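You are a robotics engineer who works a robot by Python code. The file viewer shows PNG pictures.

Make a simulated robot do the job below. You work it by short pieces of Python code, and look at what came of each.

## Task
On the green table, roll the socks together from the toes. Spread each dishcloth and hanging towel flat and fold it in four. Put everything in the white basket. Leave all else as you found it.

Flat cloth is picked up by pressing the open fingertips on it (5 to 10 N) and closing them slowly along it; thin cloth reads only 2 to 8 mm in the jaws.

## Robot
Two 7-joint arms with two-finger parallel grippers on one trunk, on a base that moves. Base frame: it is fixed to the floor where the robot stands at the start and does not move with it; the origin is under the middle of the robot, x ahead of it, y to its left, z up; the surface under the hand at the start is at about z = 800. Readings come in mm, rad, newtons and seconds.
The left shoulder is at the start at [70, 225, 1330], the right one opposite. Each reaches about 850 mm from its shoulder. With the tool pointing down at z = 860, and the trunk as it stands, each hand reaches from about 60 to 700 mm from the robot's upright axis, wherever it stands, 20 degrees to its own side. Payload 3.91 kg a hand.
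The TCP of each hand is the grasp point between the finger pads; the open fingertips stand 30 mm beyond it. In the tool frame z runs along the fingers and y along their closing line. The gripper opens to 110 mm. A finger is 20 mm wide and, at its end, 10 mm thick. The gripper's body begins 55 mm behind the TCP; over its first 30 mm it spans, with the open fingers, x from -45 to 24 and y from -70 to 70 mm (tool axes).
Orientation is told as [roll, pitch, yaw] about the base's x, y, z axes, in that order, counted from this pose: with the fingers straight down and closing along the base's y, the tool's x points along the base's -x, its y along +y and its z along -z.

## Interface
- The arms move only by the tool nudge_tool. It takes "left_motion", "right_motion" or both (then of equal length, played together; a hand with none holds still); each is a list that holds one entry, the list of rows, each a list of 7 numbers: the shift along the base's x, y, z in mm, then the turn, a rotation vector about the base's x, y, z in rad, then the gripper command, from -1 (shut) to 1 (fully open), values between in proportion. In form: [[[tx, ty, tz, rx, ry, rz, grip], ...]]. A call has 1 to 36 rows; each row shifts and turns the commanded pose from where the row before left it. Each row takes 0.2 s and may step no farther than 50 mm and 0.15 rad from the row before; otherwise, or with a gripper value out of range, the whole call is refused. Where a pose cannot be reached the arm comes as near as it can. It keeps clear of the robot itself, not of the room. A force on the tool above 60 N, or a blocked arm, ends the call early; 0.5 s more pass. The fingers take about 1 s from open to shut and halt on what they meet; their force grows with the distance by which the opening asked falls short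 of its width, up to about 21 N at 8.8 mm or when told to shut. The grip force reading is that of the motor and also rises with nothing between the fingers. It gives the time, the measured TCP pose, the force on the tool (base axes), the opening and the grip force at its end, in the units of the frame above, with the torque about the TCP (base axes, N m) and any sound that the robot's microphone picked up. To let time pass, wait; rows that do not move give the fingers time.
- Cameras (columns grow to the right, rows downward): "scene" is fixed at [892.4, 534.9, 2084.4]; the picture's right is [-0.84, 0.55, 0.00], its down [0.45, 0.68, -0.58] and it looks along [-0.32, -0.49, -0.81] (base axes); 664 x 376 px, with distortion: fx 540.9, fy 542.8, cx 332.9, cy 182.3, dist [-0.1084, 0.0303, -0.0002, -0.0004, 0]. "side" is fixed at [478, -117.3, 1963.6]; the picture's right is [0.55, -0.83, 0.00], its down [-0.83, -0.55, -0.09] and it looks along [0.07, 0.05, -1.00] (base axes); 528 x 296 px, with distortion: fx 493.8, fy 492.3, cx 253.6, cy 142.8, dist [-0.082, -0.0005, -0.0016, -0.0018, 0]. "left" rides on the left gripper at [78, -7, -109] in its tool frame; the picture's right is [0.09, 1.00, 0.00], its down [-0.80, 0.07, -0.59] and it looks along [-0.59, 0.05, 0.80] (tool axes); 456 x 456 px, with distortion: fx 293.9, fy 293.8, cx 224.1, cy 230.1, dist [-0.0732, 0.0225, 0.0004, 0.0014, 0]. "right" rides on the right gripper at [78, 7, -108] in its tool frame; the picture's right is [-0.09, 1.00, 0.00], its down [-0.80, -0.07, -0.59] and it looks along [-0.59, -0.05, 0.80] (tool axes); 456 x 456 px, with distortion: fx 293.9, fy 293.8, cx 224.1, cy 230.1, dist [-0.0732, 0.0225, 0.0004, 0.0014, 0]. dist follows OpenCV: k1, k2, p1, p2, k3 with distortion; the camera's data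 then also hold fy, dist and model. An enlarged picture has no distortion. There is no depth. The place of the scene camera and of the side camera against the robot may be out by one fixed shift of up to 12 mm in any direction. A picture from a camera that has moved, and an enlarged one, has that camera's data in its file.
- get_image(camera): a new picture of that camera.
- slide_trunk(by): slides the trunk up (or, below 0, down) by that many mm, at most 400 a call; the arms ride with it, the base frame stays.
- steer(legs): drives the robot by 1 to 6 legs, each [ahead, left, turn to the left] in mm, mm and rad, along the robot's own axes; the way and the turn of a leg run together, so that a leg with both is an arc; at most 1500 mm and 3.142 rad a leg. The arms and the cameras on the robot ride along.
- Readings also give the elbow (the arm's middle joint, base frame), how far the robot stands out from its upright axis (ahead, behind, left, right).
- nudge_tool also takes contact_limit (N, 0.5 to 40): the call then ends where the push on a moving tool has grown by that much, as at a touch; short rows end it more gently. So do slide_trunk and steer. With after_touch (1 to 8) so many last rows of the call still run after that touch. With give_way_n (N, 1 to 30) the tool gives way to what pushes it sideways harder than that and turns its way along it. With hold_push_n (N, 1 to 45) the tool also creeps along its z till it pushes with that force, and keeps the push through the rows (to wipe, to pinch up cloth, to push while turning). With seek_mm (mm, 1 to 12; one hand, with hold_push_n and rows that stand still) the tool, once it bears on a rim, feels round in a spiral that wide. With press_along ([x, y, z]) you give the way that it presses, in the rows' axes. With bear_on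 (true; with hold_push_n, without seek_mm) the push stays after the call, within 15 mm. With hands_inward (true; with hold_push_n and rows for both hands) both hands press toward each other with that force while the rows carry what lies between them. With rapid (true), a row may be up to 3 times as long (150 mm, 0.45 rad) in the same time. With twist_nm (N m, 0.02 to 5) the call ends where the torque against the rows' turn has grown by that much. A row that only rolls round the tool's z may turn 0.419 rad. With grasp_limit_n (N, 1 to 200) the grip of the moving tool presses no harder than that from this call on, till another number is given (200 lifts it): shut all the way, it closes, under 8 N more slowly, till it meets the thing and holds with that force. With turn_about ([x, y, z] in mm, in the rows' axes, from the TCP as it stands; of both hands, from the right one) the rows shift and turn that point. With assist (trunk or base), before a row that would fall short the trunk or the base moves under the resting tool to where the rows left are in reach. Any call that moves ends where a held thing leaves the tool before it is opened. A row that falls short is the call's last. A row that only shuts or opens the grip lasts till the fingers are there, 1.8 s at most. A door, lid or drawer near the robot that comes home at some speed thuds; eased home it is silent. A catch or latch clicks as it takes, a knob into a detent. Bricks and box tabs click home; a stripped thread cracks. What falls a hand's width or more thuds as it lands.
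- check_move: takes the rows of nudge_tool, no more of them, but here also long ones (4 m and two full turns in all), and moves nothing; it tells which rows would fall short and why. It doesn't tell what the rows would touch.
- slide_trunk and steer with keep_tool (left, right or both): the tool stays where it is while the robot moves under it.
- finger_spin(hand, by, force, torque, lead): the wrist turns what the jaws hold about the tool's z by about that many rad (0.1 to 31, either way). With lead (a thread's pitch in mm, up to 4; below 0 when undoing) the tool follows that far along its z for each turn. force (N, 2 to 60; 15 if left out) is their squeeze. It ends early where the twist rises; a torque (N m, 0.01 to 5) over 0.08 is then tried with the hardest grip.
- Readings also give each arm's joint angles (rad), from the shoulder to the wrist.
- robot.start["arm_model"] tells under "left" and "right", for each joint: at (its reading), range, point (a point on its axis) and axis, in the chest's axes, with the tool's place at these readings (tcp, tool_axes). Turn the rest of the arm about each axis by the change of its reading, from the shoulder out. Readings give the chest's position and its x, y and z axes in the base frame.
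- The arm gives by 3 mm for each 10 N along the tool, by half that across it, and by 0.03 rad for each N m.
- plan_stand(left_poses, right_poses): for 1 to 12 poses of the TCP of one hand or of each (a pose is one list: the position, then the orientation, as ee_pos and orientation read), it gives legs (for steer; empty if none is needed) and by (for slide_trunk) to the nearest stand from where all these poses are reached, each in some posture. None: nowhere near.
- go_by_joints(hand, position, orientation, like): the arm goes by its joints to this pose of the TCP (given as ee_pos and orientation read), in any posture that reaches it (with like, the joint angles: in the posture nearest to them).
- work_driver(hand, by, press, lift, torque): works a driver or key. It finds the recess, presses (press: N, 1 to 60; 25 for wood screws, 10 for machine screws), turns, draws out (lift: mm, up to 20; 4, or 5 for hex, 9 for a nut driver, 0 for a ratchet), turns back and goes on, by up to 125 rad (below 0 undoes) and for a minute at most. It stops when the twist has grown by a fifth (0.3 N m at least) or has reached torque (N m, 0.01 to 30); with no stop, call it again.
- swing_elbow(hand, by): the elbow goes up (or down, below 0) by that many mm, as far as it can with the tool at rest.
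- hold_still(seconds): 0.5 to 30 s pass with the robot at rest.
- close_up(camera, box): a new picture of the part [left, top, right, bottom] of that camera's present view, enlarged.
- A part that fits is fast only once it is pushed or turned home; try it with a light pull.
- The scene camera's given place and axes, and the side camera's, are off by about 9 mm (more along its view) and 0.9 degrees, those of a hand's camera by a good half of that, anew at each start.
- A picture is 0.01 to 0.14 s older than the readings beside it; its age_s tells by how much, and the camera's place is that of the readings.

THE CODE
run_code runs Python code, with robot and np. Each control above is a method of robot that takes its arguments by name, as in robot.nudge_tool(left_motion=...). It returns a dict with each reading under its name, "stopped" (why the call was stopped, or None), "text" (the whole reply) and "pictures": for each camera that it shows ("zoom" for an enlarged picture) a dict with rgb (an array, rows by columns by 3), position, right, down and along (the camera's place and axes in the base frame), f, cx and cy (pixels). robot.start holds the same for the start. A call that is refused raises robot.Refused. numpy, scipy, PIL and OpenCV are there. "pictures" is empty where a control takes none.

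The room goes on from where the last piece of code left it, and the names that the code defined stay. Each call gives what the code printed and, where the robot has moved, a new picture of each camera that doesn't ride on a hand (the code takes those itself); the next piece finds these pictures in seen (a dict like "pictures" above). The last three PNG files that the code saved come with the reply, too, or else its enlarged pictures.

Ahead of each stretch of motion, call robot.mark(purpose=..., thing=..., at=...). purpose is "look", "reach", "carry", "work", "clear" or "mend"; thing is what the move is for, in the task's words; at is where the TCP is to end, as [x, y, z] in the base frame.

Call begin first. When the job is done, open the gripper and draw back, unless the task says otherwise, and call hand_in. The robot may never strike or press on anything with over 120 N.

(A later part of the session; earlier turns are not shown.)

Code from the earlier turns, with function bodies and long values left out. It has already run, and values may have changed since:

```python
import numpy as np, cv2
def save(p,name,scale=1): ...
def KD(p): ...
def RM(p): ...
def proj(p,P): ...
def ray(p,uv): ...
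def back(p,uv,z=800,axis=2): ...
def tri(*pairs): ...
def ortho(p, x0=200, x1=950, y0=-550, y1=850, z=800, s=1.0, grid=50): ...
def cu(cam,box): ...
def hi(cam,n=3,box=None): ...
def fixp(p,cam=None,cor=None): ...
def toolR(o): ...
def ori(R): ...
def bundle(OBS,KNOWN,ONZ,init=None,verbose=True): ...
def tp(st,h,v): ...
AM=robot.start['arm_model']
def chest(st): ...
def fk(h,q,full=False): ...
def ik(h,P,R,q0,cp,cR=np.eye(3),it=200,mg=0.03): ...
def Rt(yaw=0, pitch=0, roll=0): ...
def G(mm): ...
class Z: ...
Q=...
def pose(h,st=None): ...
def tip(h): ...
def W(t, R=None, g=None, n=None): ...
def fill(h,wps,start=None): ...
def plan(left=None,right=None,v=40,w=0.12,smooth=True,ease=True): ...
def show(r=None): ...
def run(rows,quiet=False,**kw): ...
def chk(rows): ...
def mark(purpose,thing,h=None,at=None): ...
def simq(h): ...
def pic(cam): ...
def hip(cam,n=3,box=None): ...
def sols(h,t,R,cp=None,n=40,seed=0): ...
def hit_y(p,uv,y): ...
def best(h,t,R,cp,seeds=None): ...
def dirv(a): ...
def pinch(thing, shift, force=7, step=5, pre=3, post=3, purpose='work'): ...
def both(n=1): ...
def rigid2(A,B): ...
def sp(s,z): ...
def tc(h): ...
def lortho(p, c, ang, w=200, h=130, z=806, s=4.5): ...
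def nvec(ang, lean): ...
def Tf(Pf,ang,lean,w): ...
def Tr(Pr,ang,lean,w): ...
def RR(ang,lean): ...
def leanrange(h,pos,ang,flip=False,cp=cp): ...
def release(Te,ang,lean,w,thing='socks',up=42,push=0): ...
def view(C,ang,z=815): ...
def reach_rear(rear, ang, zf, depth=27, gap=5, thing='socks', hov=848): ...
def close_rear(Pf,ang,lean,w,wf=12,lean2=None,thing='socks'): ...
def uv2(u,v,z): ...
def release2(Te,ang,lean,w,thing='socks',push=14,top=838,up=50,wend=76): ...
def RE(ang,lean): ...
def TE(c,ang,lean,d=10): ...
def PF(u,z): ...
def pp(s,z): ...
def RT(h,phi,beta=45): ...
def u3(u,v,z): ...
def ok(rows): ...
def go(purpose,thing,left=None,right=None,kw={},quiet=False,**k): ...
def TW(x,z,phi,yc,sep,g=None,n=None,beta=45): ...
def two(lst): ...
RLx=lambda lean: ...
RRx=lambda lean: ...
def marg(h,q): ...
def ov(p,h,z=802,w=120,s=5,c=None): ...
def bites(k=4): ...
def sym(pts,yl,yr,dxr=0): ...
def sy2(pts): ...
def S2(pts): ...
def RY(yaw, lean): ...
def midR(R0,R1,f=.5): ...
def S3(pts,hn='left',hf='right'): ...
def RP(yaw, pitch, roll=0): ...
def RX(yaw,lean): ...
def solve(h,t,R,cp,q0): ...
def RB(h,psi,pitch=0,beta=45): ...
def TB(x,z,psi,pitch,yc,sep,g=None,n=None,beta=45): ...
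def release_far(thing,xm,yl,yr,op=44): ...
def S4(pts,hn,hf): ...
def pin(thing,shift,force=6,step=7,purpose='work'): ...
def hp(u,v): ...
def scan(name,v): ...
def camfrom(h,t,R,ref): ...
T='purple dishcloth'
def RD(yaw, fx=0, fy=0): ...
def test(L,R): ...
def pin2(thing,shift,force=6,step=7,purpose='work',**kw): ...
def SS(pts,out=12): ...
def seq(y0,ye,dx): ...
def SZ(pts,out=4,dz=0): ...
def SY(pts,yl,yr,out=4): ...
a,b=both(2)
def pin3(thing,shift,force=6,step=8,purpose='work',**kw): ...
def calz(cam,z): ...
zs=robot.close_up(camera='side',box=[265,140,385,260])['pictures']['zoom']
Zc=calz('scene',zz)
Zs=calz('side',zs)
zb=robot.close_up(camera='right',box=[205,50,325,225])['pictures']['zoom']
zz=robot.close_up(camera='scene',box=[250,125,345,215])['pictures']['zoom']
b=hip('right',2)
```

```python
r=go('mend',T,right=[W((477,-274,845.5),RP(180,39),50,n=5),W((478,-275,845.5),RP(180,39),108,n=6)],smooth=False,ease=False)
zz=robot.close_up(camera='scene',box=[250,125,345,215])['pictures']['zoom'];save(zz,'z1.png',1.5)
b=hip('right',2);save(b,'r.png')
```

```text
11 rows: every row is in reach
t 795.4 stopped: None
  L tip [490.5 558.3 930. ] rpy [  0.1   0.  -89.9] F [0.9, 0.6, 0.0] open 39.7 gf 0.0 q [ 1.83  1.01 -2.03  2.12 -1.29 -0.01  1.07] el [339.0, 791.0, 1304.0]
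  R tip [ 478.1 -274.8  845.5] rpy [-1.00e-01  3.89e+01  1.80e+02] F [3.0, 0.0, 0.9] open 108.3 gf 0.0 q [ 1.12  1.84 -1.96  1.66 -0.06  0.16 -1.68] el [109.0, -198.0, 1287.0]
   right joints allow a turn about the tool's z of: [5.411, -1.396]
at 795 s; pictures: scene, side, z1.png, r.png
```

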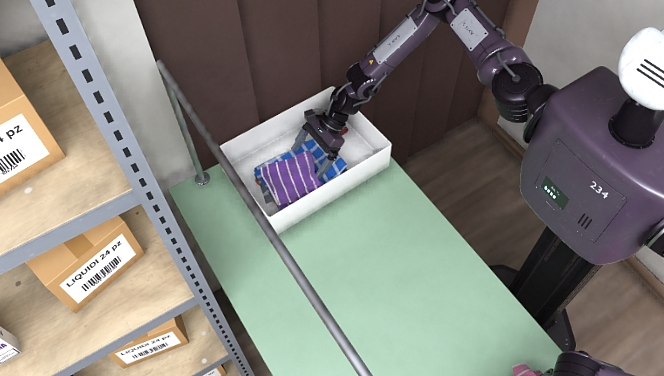

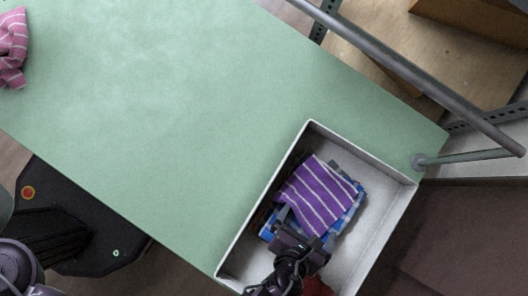

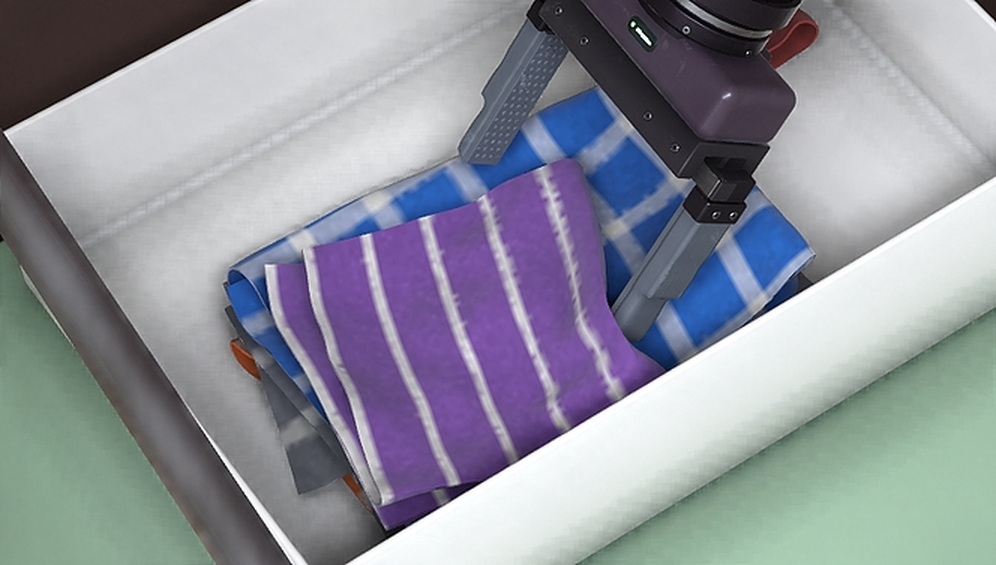

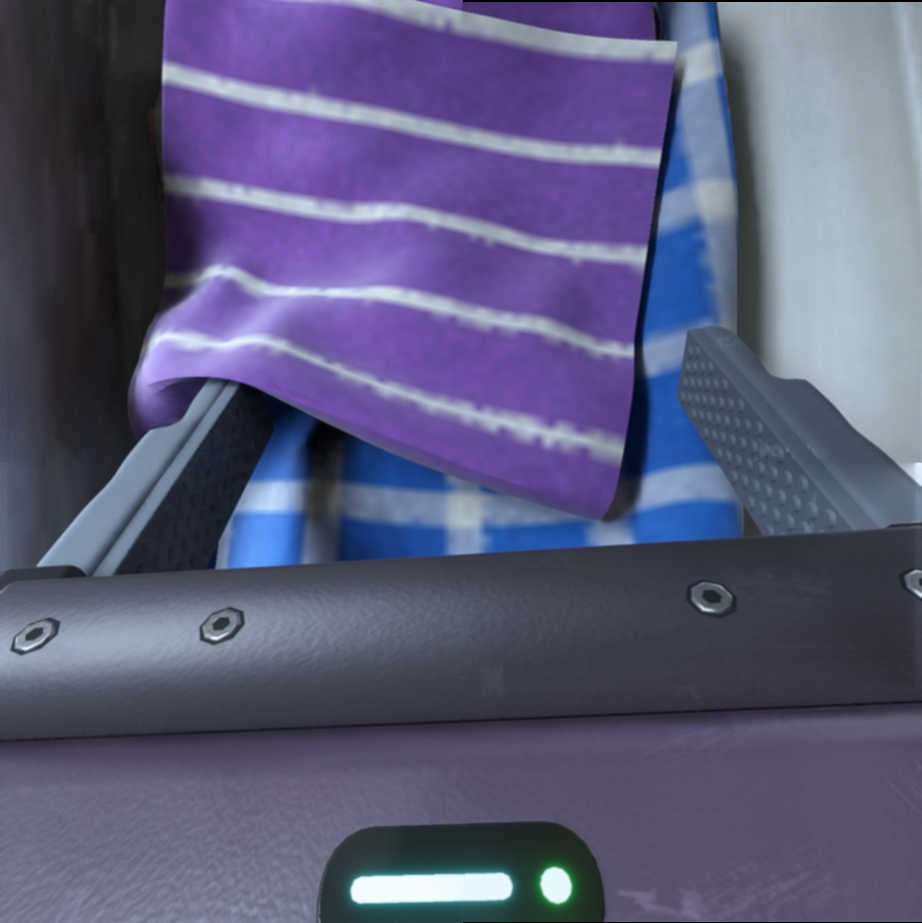

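```python
zs=robot.close_up(camera='side',box=[250,140,370,260])['pictures']['zoom'];save(zs,'z2.png',1.8);Zs=calz('side',zs)
save(np.hstack([ortho(b,430,620,-360,-140,840,3.4,20),ortho(Zs,430,620,-360,-140,840,3.4,20)]),'o.png')
zb=robot.close_up(camera='right',box=[20,120,160,260])['pictures']['zoom'];save(zb,'z1.png',1.8)
```

```text
at 795 s; pictures: z2.png, o.png, z1.png
```

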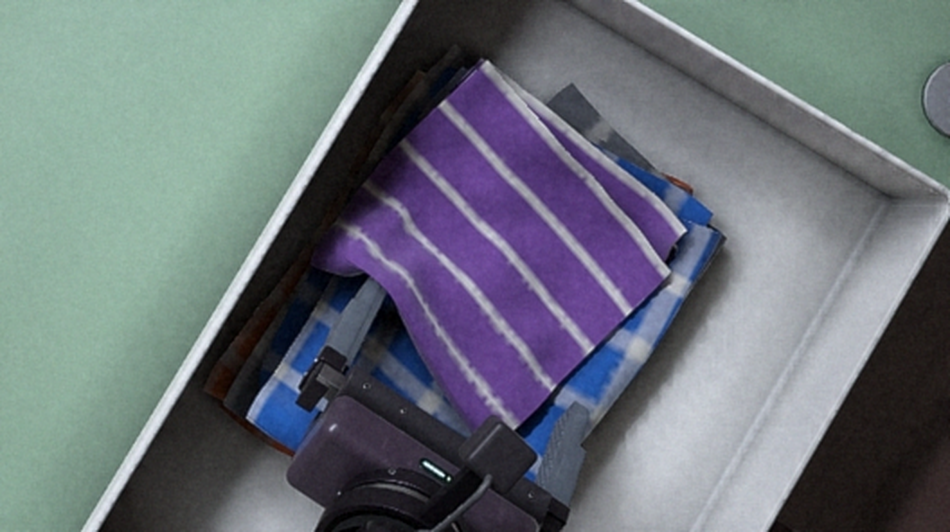

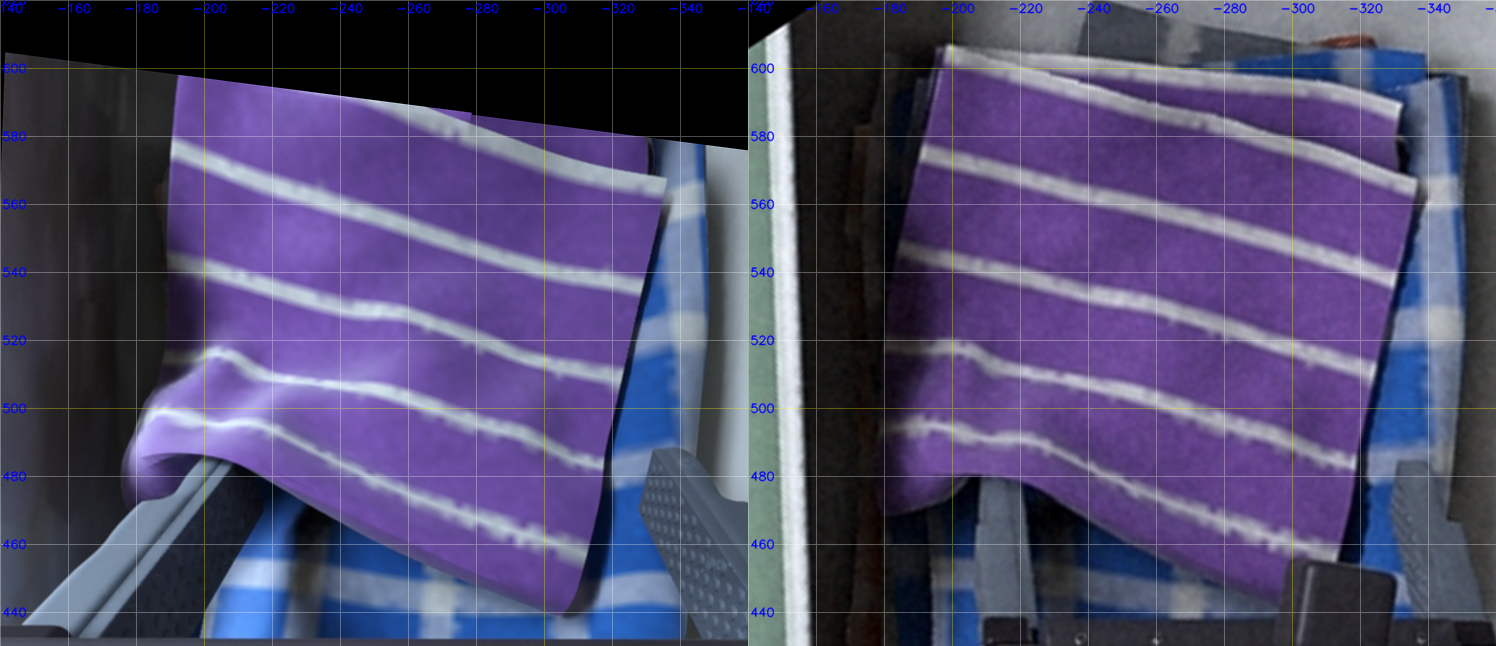

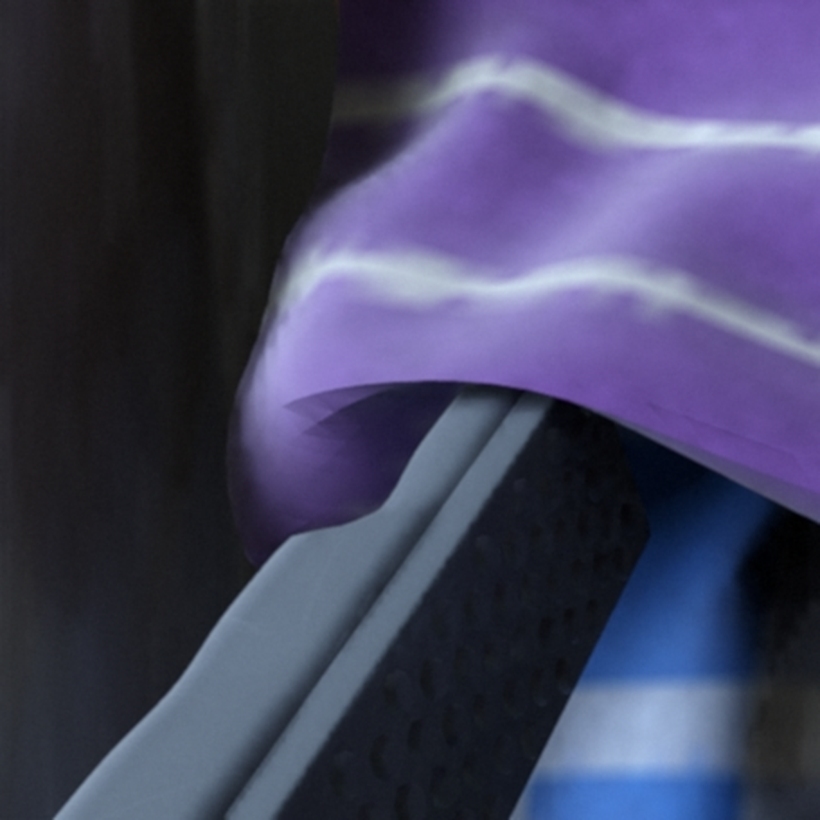

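```python
r=go('clear',T,right=[W((458,-277,857),RP(180,38),106,n=2),W((452,-275,895),RP(180,25),80,n=3)],quiet=True)
zs=robot.close_up(camera='side',box=[250,140,370,260])['pictures']['zoom'];save(zs,'z2.png',1.8);Zs=calz('side',zs)
zz=robot.close_up(camera='scene',box=[250,125,345,215])['pictures']['zoom'];save(zz,'z1.png',1.5)
b=hip('right',2);save(b,'r.png')
```

```text
6 rows: every row is in reach
at 797 s; pictures: scene, side, z2.png, z1.png, r.png
```

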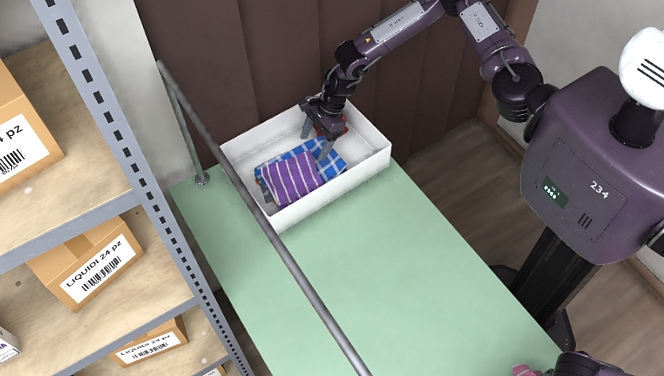

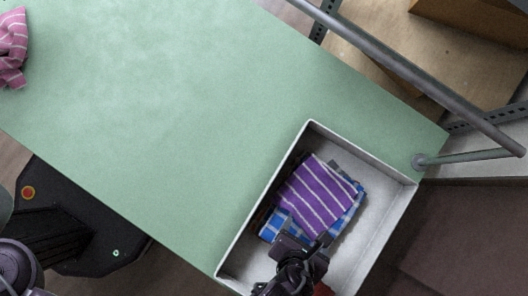

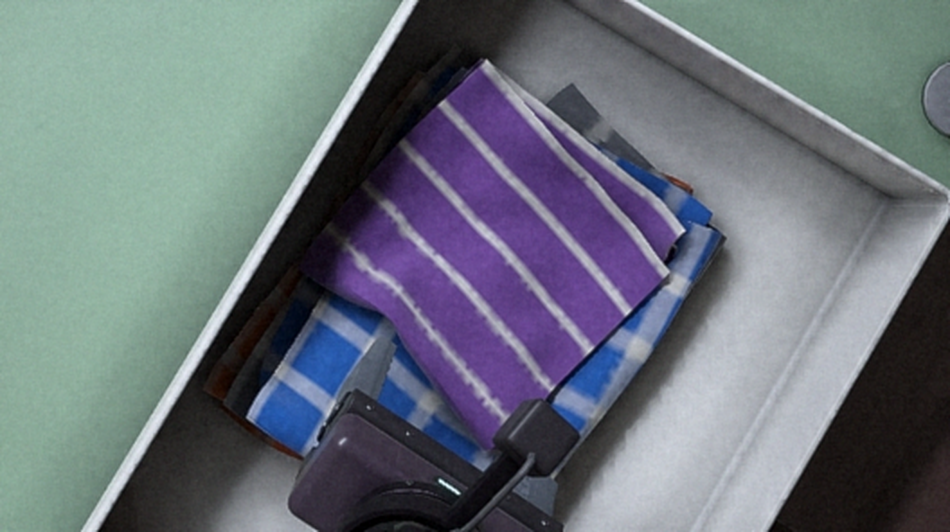

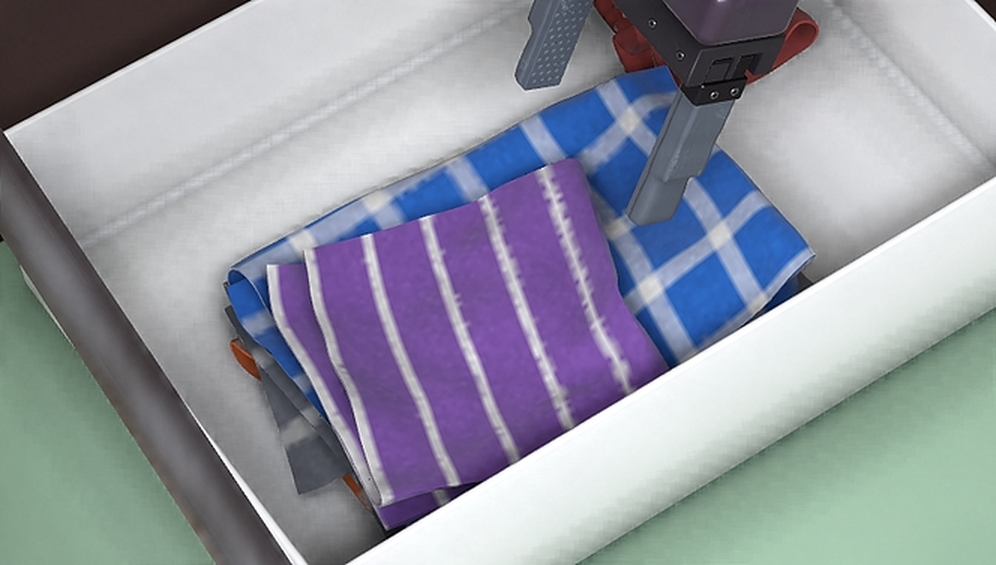

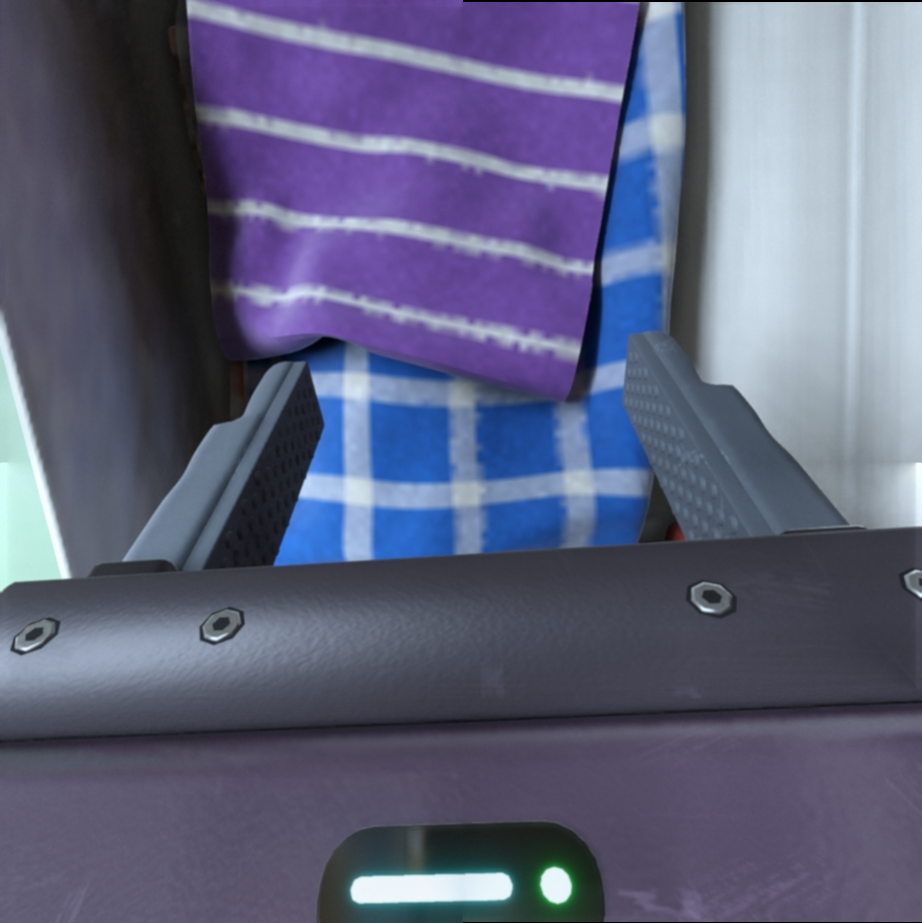

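```python
T='pink dishcloth'
R=[W((452,-255,950),RP(165,12),60),W((440,-40,960),RD(115),42),W((395,340,895),RD(48),40),W((372,474,845),RD(27),40,n=4)]
L=[W((492,561,926),RD(270),40),W((500,567,905),RD(272),40),W((514,577,868),RD(275),40),W((520,580,842),RD(276),40,n=4)]
r=go('reach',T,left=L,right=R,v=46,w=.14)
a,b=both(2)
save(np.hstack([ov(a,'left',802,160,4),ov(b,'right',804,160,4)]),'ov.png')
```

```text
23 rows: right hand would fall short: row 16, 17, 18, 19, 20, 21, 22, 23 (row 16: joint 1, 2 at its end (1 is at the shoulder); short by 49.0 mm and 0.14 rad; another posture of the arm reaches the last pose; with assist the robot looks for a place from which the rows are in reach)
Traceback (most recent call last):
  File "code245", line 4, in <module>
    r=go('reach',T,left=L,right=R,v=46,w=.14)
  File "code75", line 6, in go
    if not ok(rows): raise RuntimeError('not in reach')
                     ^^^^^^^^^^^^^^^^^^^^^^^^^^^^^^^^^^
RuntimeError: not in reach
at 797 s; pictures: scene, side
```

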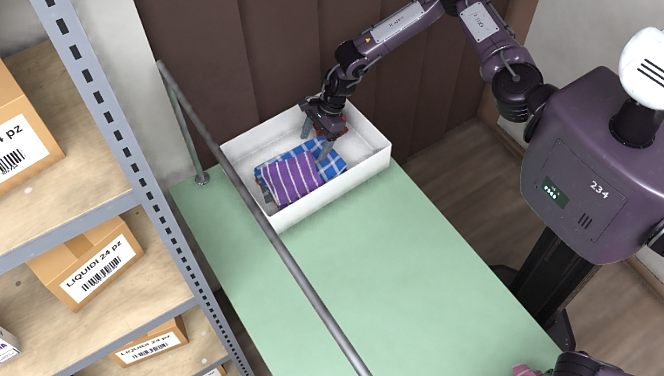

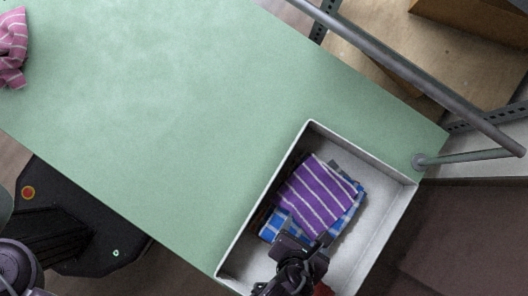

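```python
print(Q.st['right_joint angles'],AM['right']['range'])
V={'a':[W((470,-255,950),RP(165,5),60),W((520,-60,960),RD(120),42),W((470,250,910),RD(60),40),W((372,474,845),RD(27),40,n=5)],
'b':[W((480,-260,955),RP(160,0),60),W((560,-80,965),RD(120),42),W((490,250,910),RD(60),40),W((372,474,845),RD(27),40,n=6)],
'c':[W((452,-255,950),RP(165,12),60),W((450,-60,965),RD(115),42),W((440,150,920),RD(75),40),W((372,474,845),RD(27),40,n=9)]}
for k,R in V.items():
    print(k,end=' ');chk(plan(L,R,v=44,w=.13))
```

```text
[1.117, 1.934, -1.651, 1.745, -0.609, 0.138, -1.702] [[-1.15192, 2.96706], [-0.40143, 2.56563], [-2.56563, 2.56563], [0.03491, 2.51327], [-1.46608, 1.46608], [-2.00713, 2.00713], [-3.00197, 3.00197]]
a 25 rows: right hand would fall short: row 17, 18, 19, 20, 21, 22, 23, 24, 25 (row 17: joint 1, 2 at its end (1 is at the shoulder); short by 10.0 mm and 0.035 rad; another posture of the arm reaches the last pose; with assist the robot looks for a place from which the rows are in reach)
b 25 rows: right hand would fall short: row 17, 18, 19, 20, 21, 22, 23, 24, 25 (row 17: joint 1, 2 at its end (1 is at the shoulder); short by 21.0 mm and 0.052 rad; another posture of the arm reaches the last pose; with assist the robot looks for a place from which the rows are in reach)
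c 25 rows: right hand would fall short: row 17, 18, 19, 20, 21, 22, 23, 24, 25 (row 17: joint 1, 2 at its end (1 is at the shoulder); short by 24.0 mm and 0.052 rad; another posture of the arm reaches the last pose; with assist the robot looks for a place from which the rows are in reach)
at 797 s; pictures: scene, side
```

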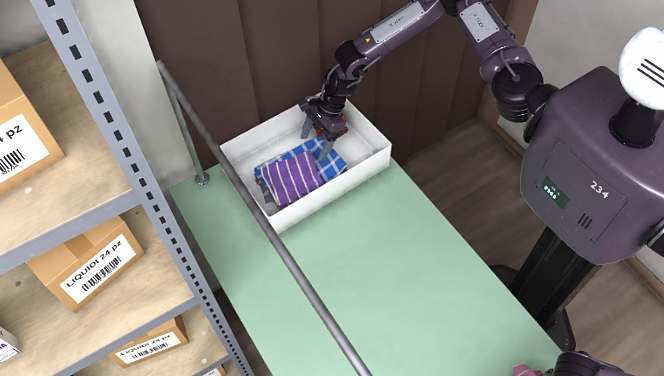

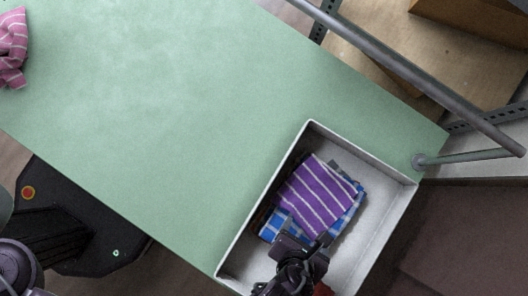

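```python
r=go('reach',T,right=[W((462,-255,950),RP(165,8),60),W((480,-90,962),RD(125),42)],v=44,w=.14)
R=[W((440,230,910),RD(65),40),W((372,474,845),RD(27),40,n=7)]
L=[W((505,570,890),RD(273),40),W((520,580,842),RD(276),40,n=7)]
rr=chk(plan(L,R,v=46,w=.14))
```

```text
9 rows: every row is in reach
t 801.3 stopped: None
  L tip [490.6 558.9 929.6] rpy [ -0.1   0.1 -89.9] F [-0.3, -0.3, 2.9] open 39.7 gf 0.0 q [ 1.82  1.01 -2.01  2.11 -1.31 -0.01  1.07] el [339.0, 792.0, 1301.0]
  R tip [481.4 -89.4 961.8] rpy [  0.5   0.  125.2] F [2.3, 1.0, -0.2] open 43.7 gf 0.0 q [ 2.24  1.44 -2.32  1.96 -1.47  0.04 -0.13] el [217.0, -199.0, 1289.0]
   right joints allow a turn about the tool's z of: [3.142, -2.793]
16 rows: every row is in reach
at 801 s; pictures: scene, side
```

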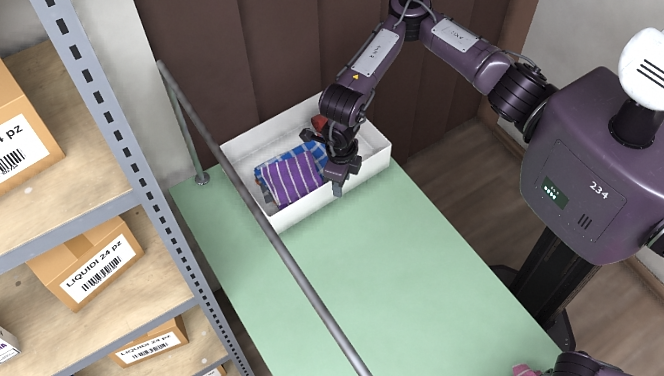

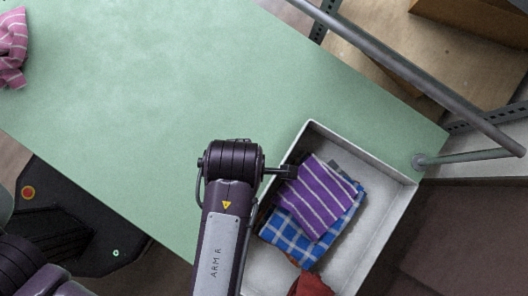

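```python
r=go('reach',T,left=L,right=R,v=46,w=.14)
a,b=both(2)
save(np.hstack([ov(a,'left',802,160,4),ov(b,'right',804,160,4)]),'ov.png')
```

```text
16 rows: every row is in reach
t 805.5 stopped: None
  L tip [519.6 581.4 842.1] rpy [ -0.1   0.1 -84.2] F [1.4, -1.2, 1.8] open 39.7 gf 0.1 q [ 1.62  0.94 -2.08  1.87 -1.12 -0.11  1.  ] el [358.0, 779.0, 1266.0]
  R tip [369.9 474.1 845.3] rpy [-0.3 -0.1 26.9] F [1.9, 1.9, 0.2] open 40.8 gf 0.1 q [ 1.47 -0.34 -1.92  1.54 -1.26 -0.1   2.98] el [442.0, 213.0, 1232.0]
   left joints allow a turn about the tool's z of: [4.014, -2.094] | right joints allow a turn about the tool's z of: [0.0, -0.524]
at 805 s; pictures: scene, side, hands.png, ov.png
```

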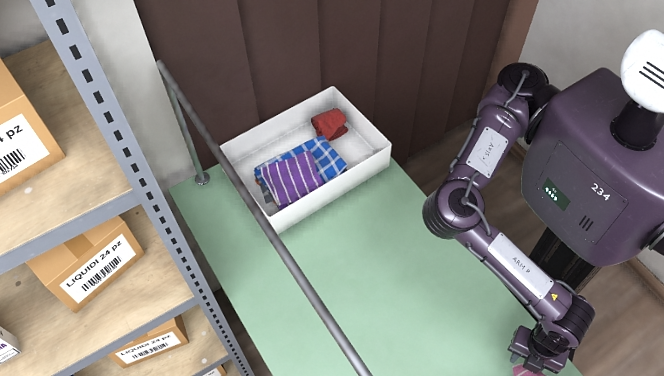

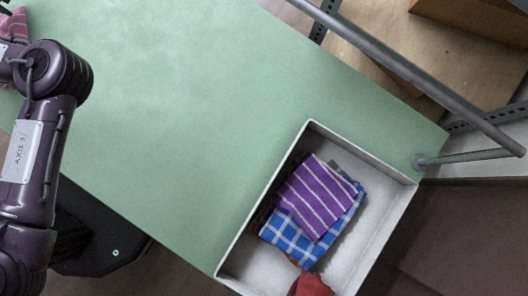

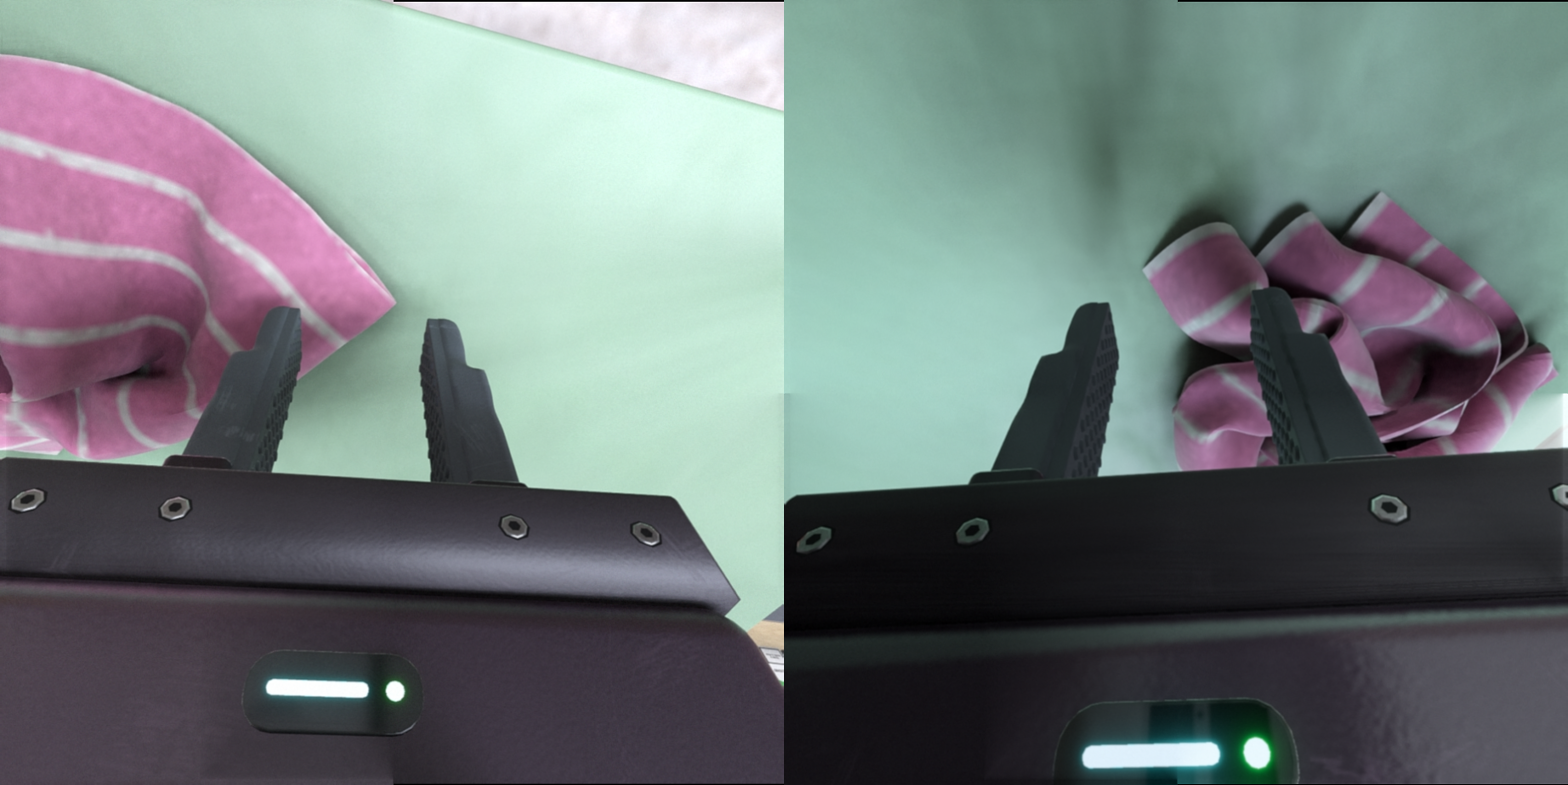

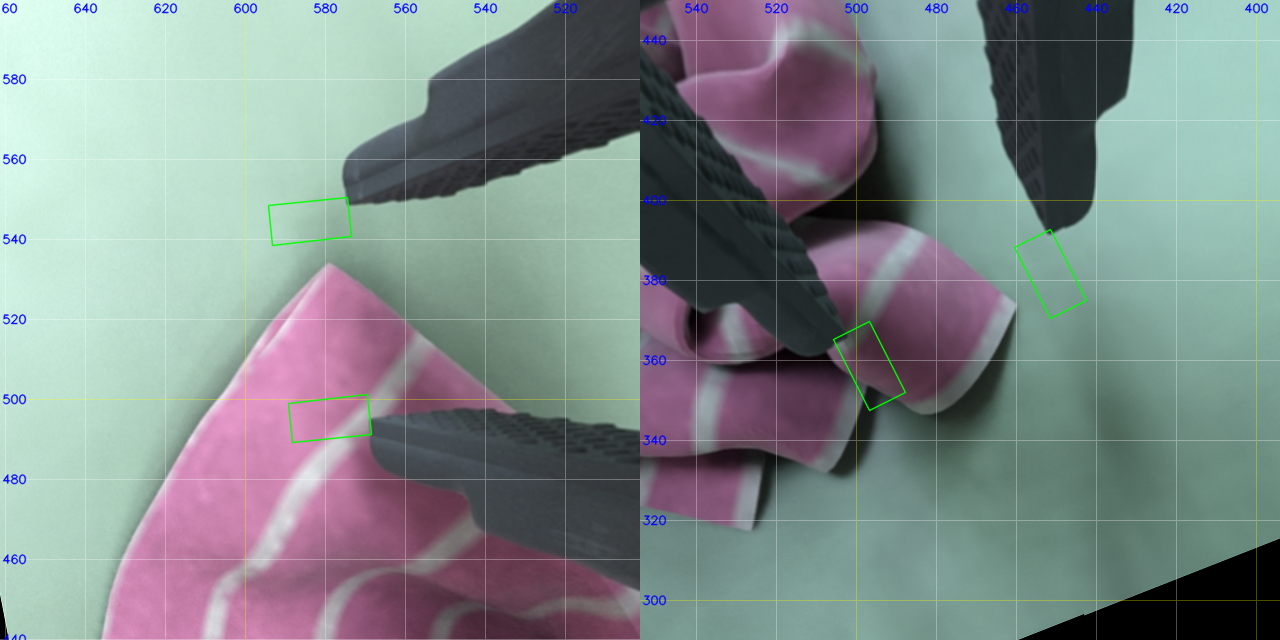

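```python
zb=robot.close_up(camera='right',box=[195,95,345,245])['pictures']['zoom'];save(zb,'z1.png',2)
za=robot.close_up(camera='left',box=[170,120,260,210])['pictures']['zoom'];save(za,'z2.png',1.6)
print(tri((b,hp(1143-784,269)),(Q.a0,hp(193,360))) if hasattr(Q,'a0') else '')
```

```text
at 805 s; pictures: z1.png, z2.png
```

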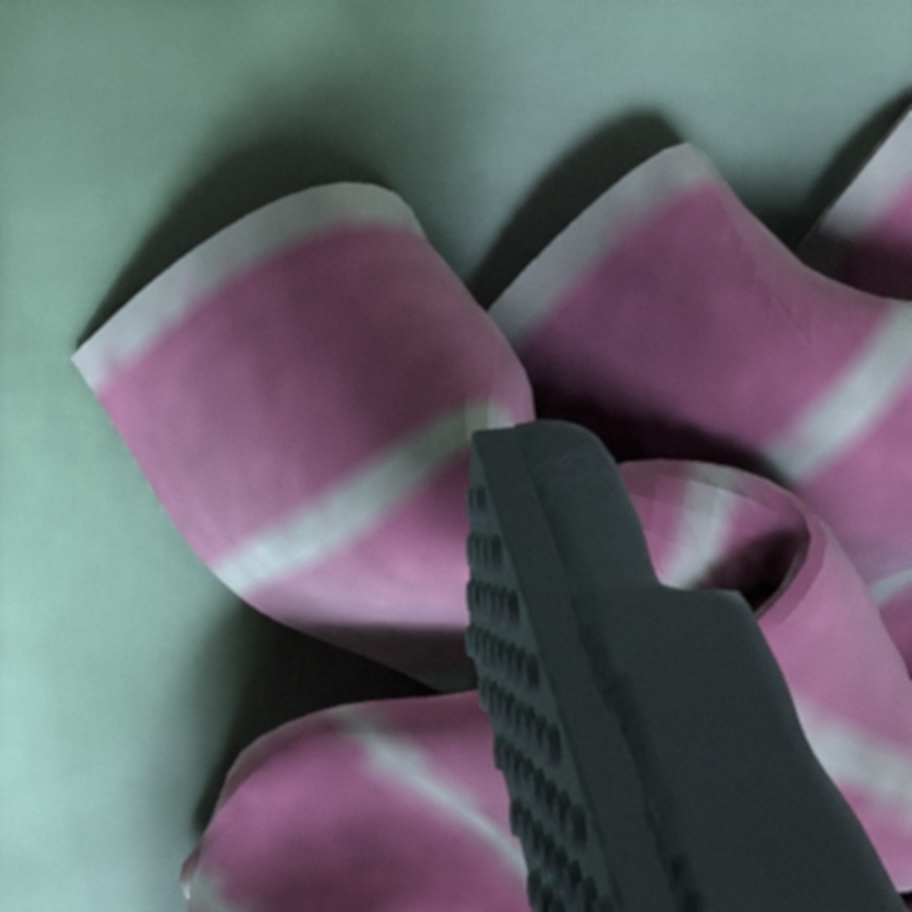

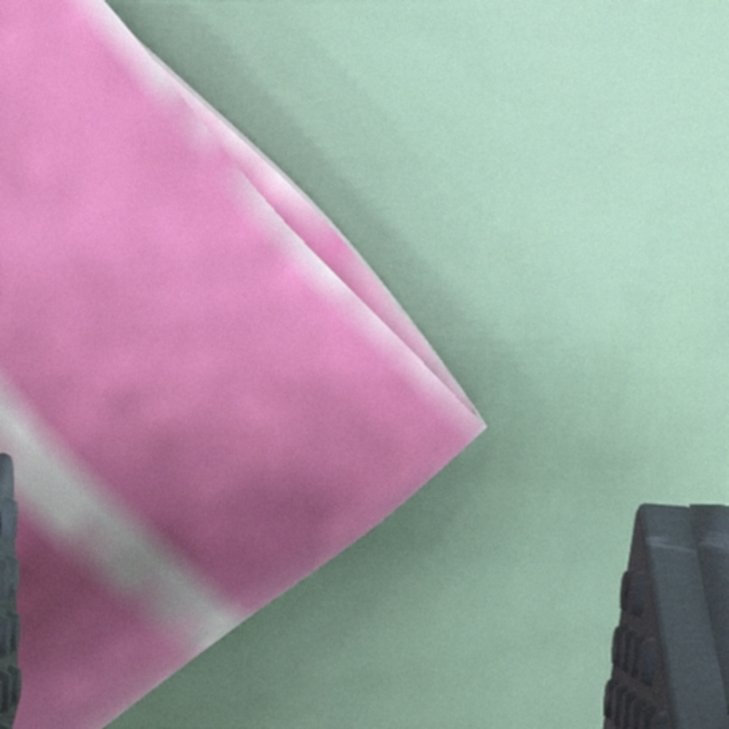

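```python
r=go('reach',T,left=[W((521,578,802),RD(276),40,n=4)],right=[W((376.5,470,802),RD(27),31,n=4)])
a,b=both(2)
save(np.hstack([ov(a,'left',802,100,6),ov(b,'right',802,100,6)]),'ov.png')
```

```text
5 rows: every row is in reach
t 807.0 stopped: None
  L tip [520.4 577.7 802.5] rpy [  0.1  -0.2 -83.6] F [1.7, 1.4, 5.6] open 39.7 gf 0.0 q [ 1.53  0.9  -2.1   1.8  -1.02 -0.15  0.98] el [368.0, 771.0, 1248.0]
  R tip [377.  470.4 803.5] rpy [ 0.3  0.4 27. ] F [-0.5, 1.2, 2.6] open 30.8 gf 0.2 q [ 1.33 -0.31 -1.95  1.44 -1.24 -0.18  2.86] el [438.0, 205.0, 1193.0]
   left joints allow a turn about the tool's z of: [4.014, -2.094] | right joints allow a turn about the tool's z of: [0.175, -0.698]
at 807 s; pictures: scene, side, hands.png, ov.png
```

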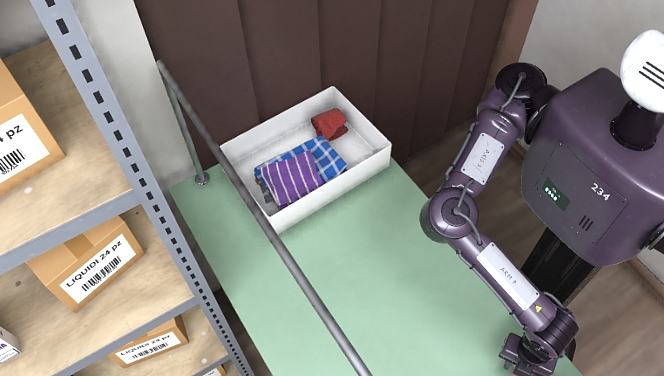

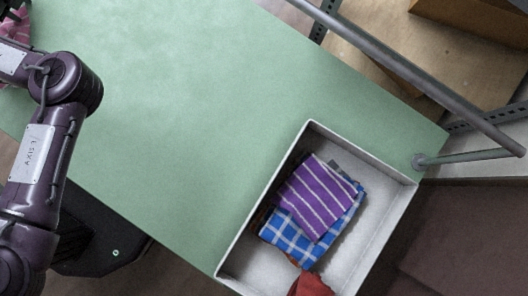

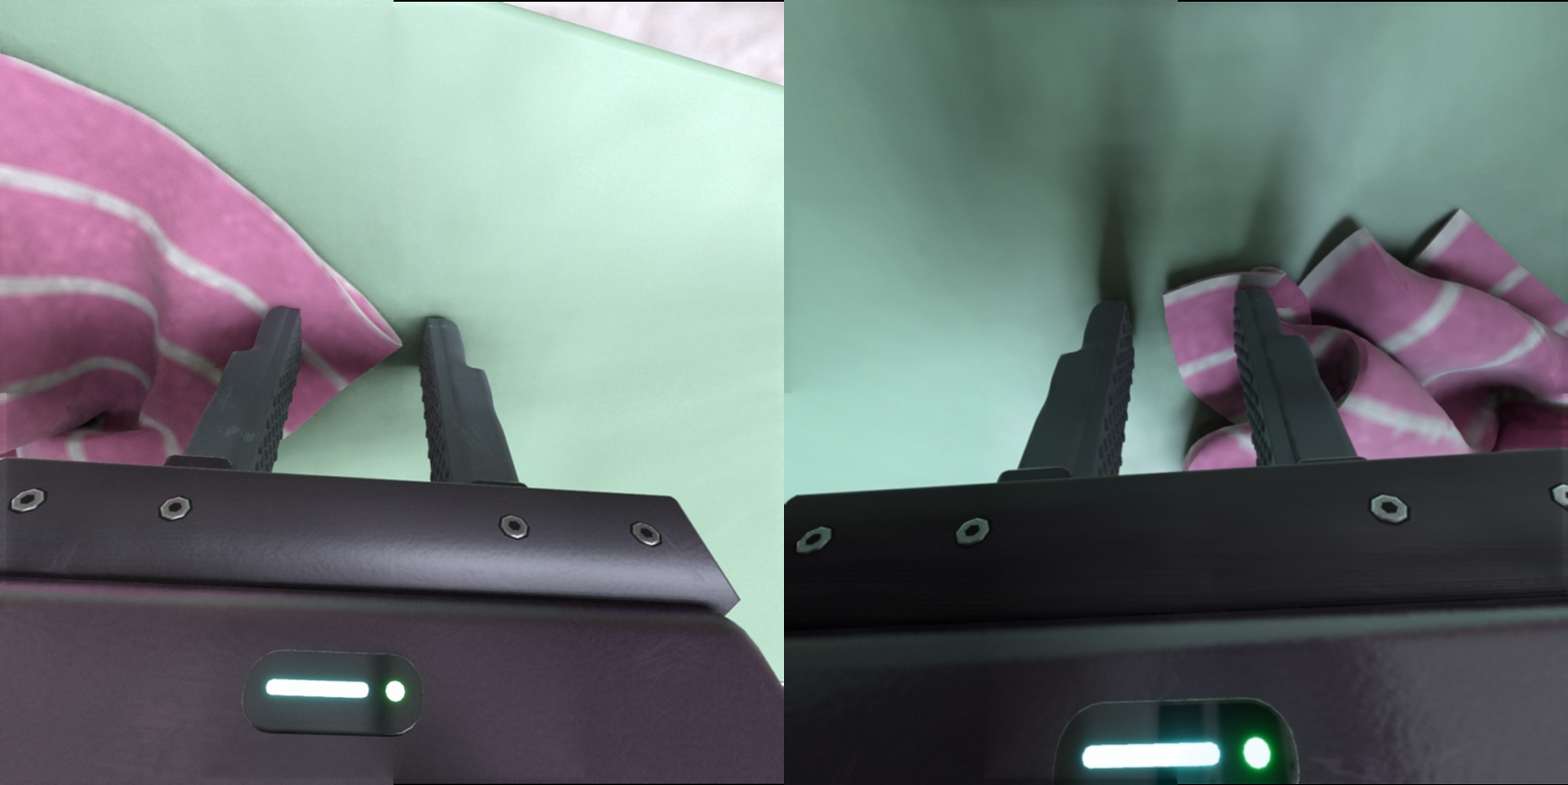

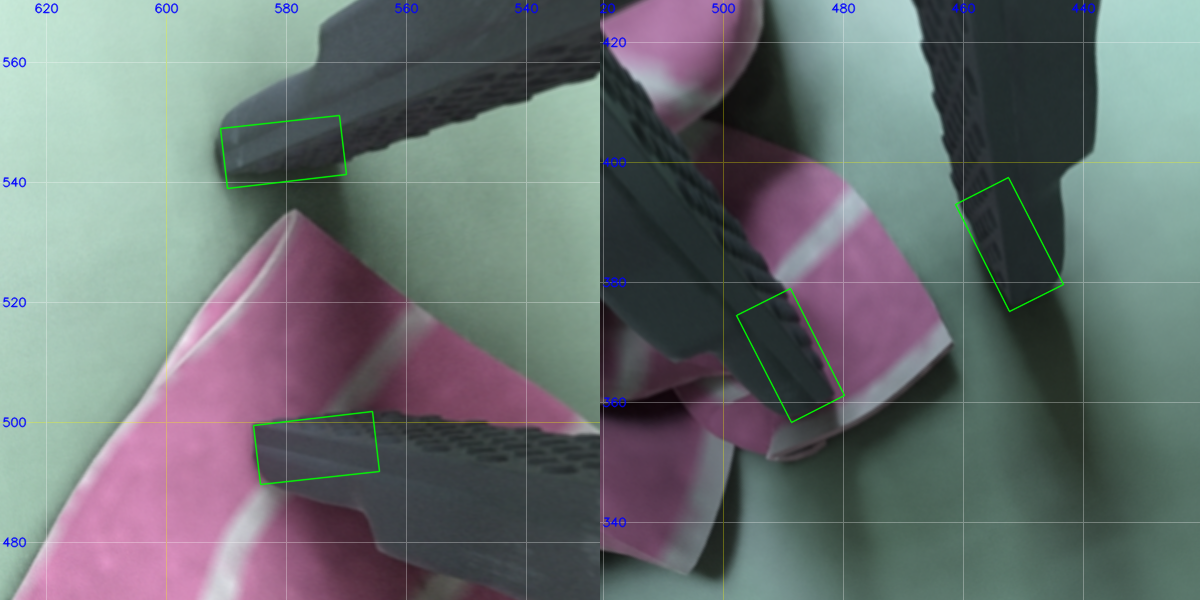

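```python
r=pin3(T,{'left':(0,0,0),'right':(0,0,0)},force=6,step=6)
a,b=both(2)
```

```text
pinch 814.7 [('left', array([520.9, 577.7, 802.6]), 8.4, 11.6, [1.8, -0.3, 6.0]), ('right', array([376.9, 471.3, 803.3]), 0.0, 16.2, [2.5, 2.4, 6.3])] None
at 815 s; pictures: scene, side, hands.png
```

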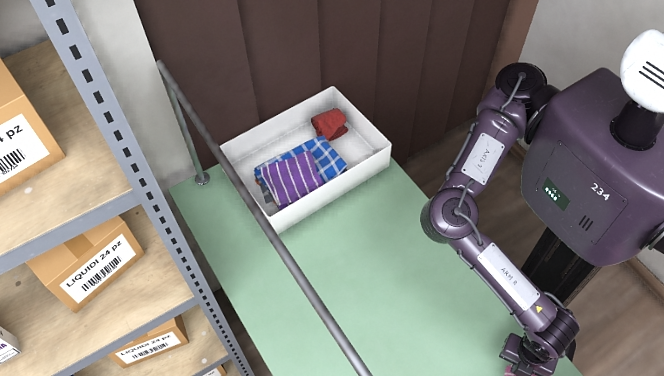

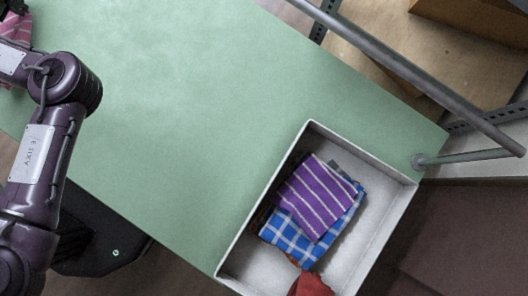

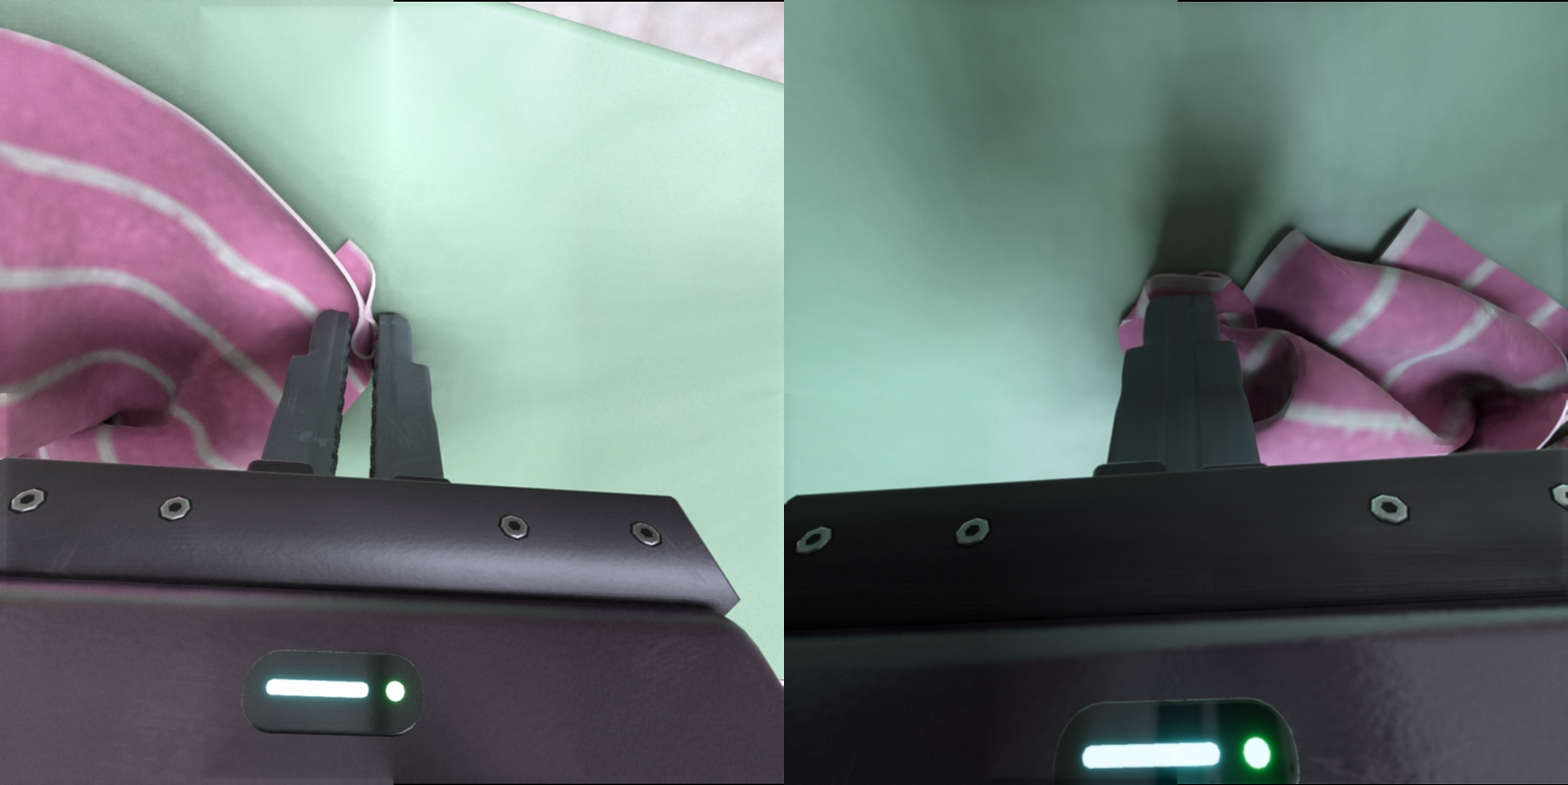

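```python
r=go('mend',T,right=[W((377,469,816),RD(27),0,n=2),W((379,464,826),RD(27),36,n=3)],quiet=True)
b=hip('right',2);save(b,'r.png')
save(ov(b,'right',803,100,8),'ov.png')
```

```text
6 rows: every row is in reach
at 816 s; pictures: scene, side, r.png, ov.png
```

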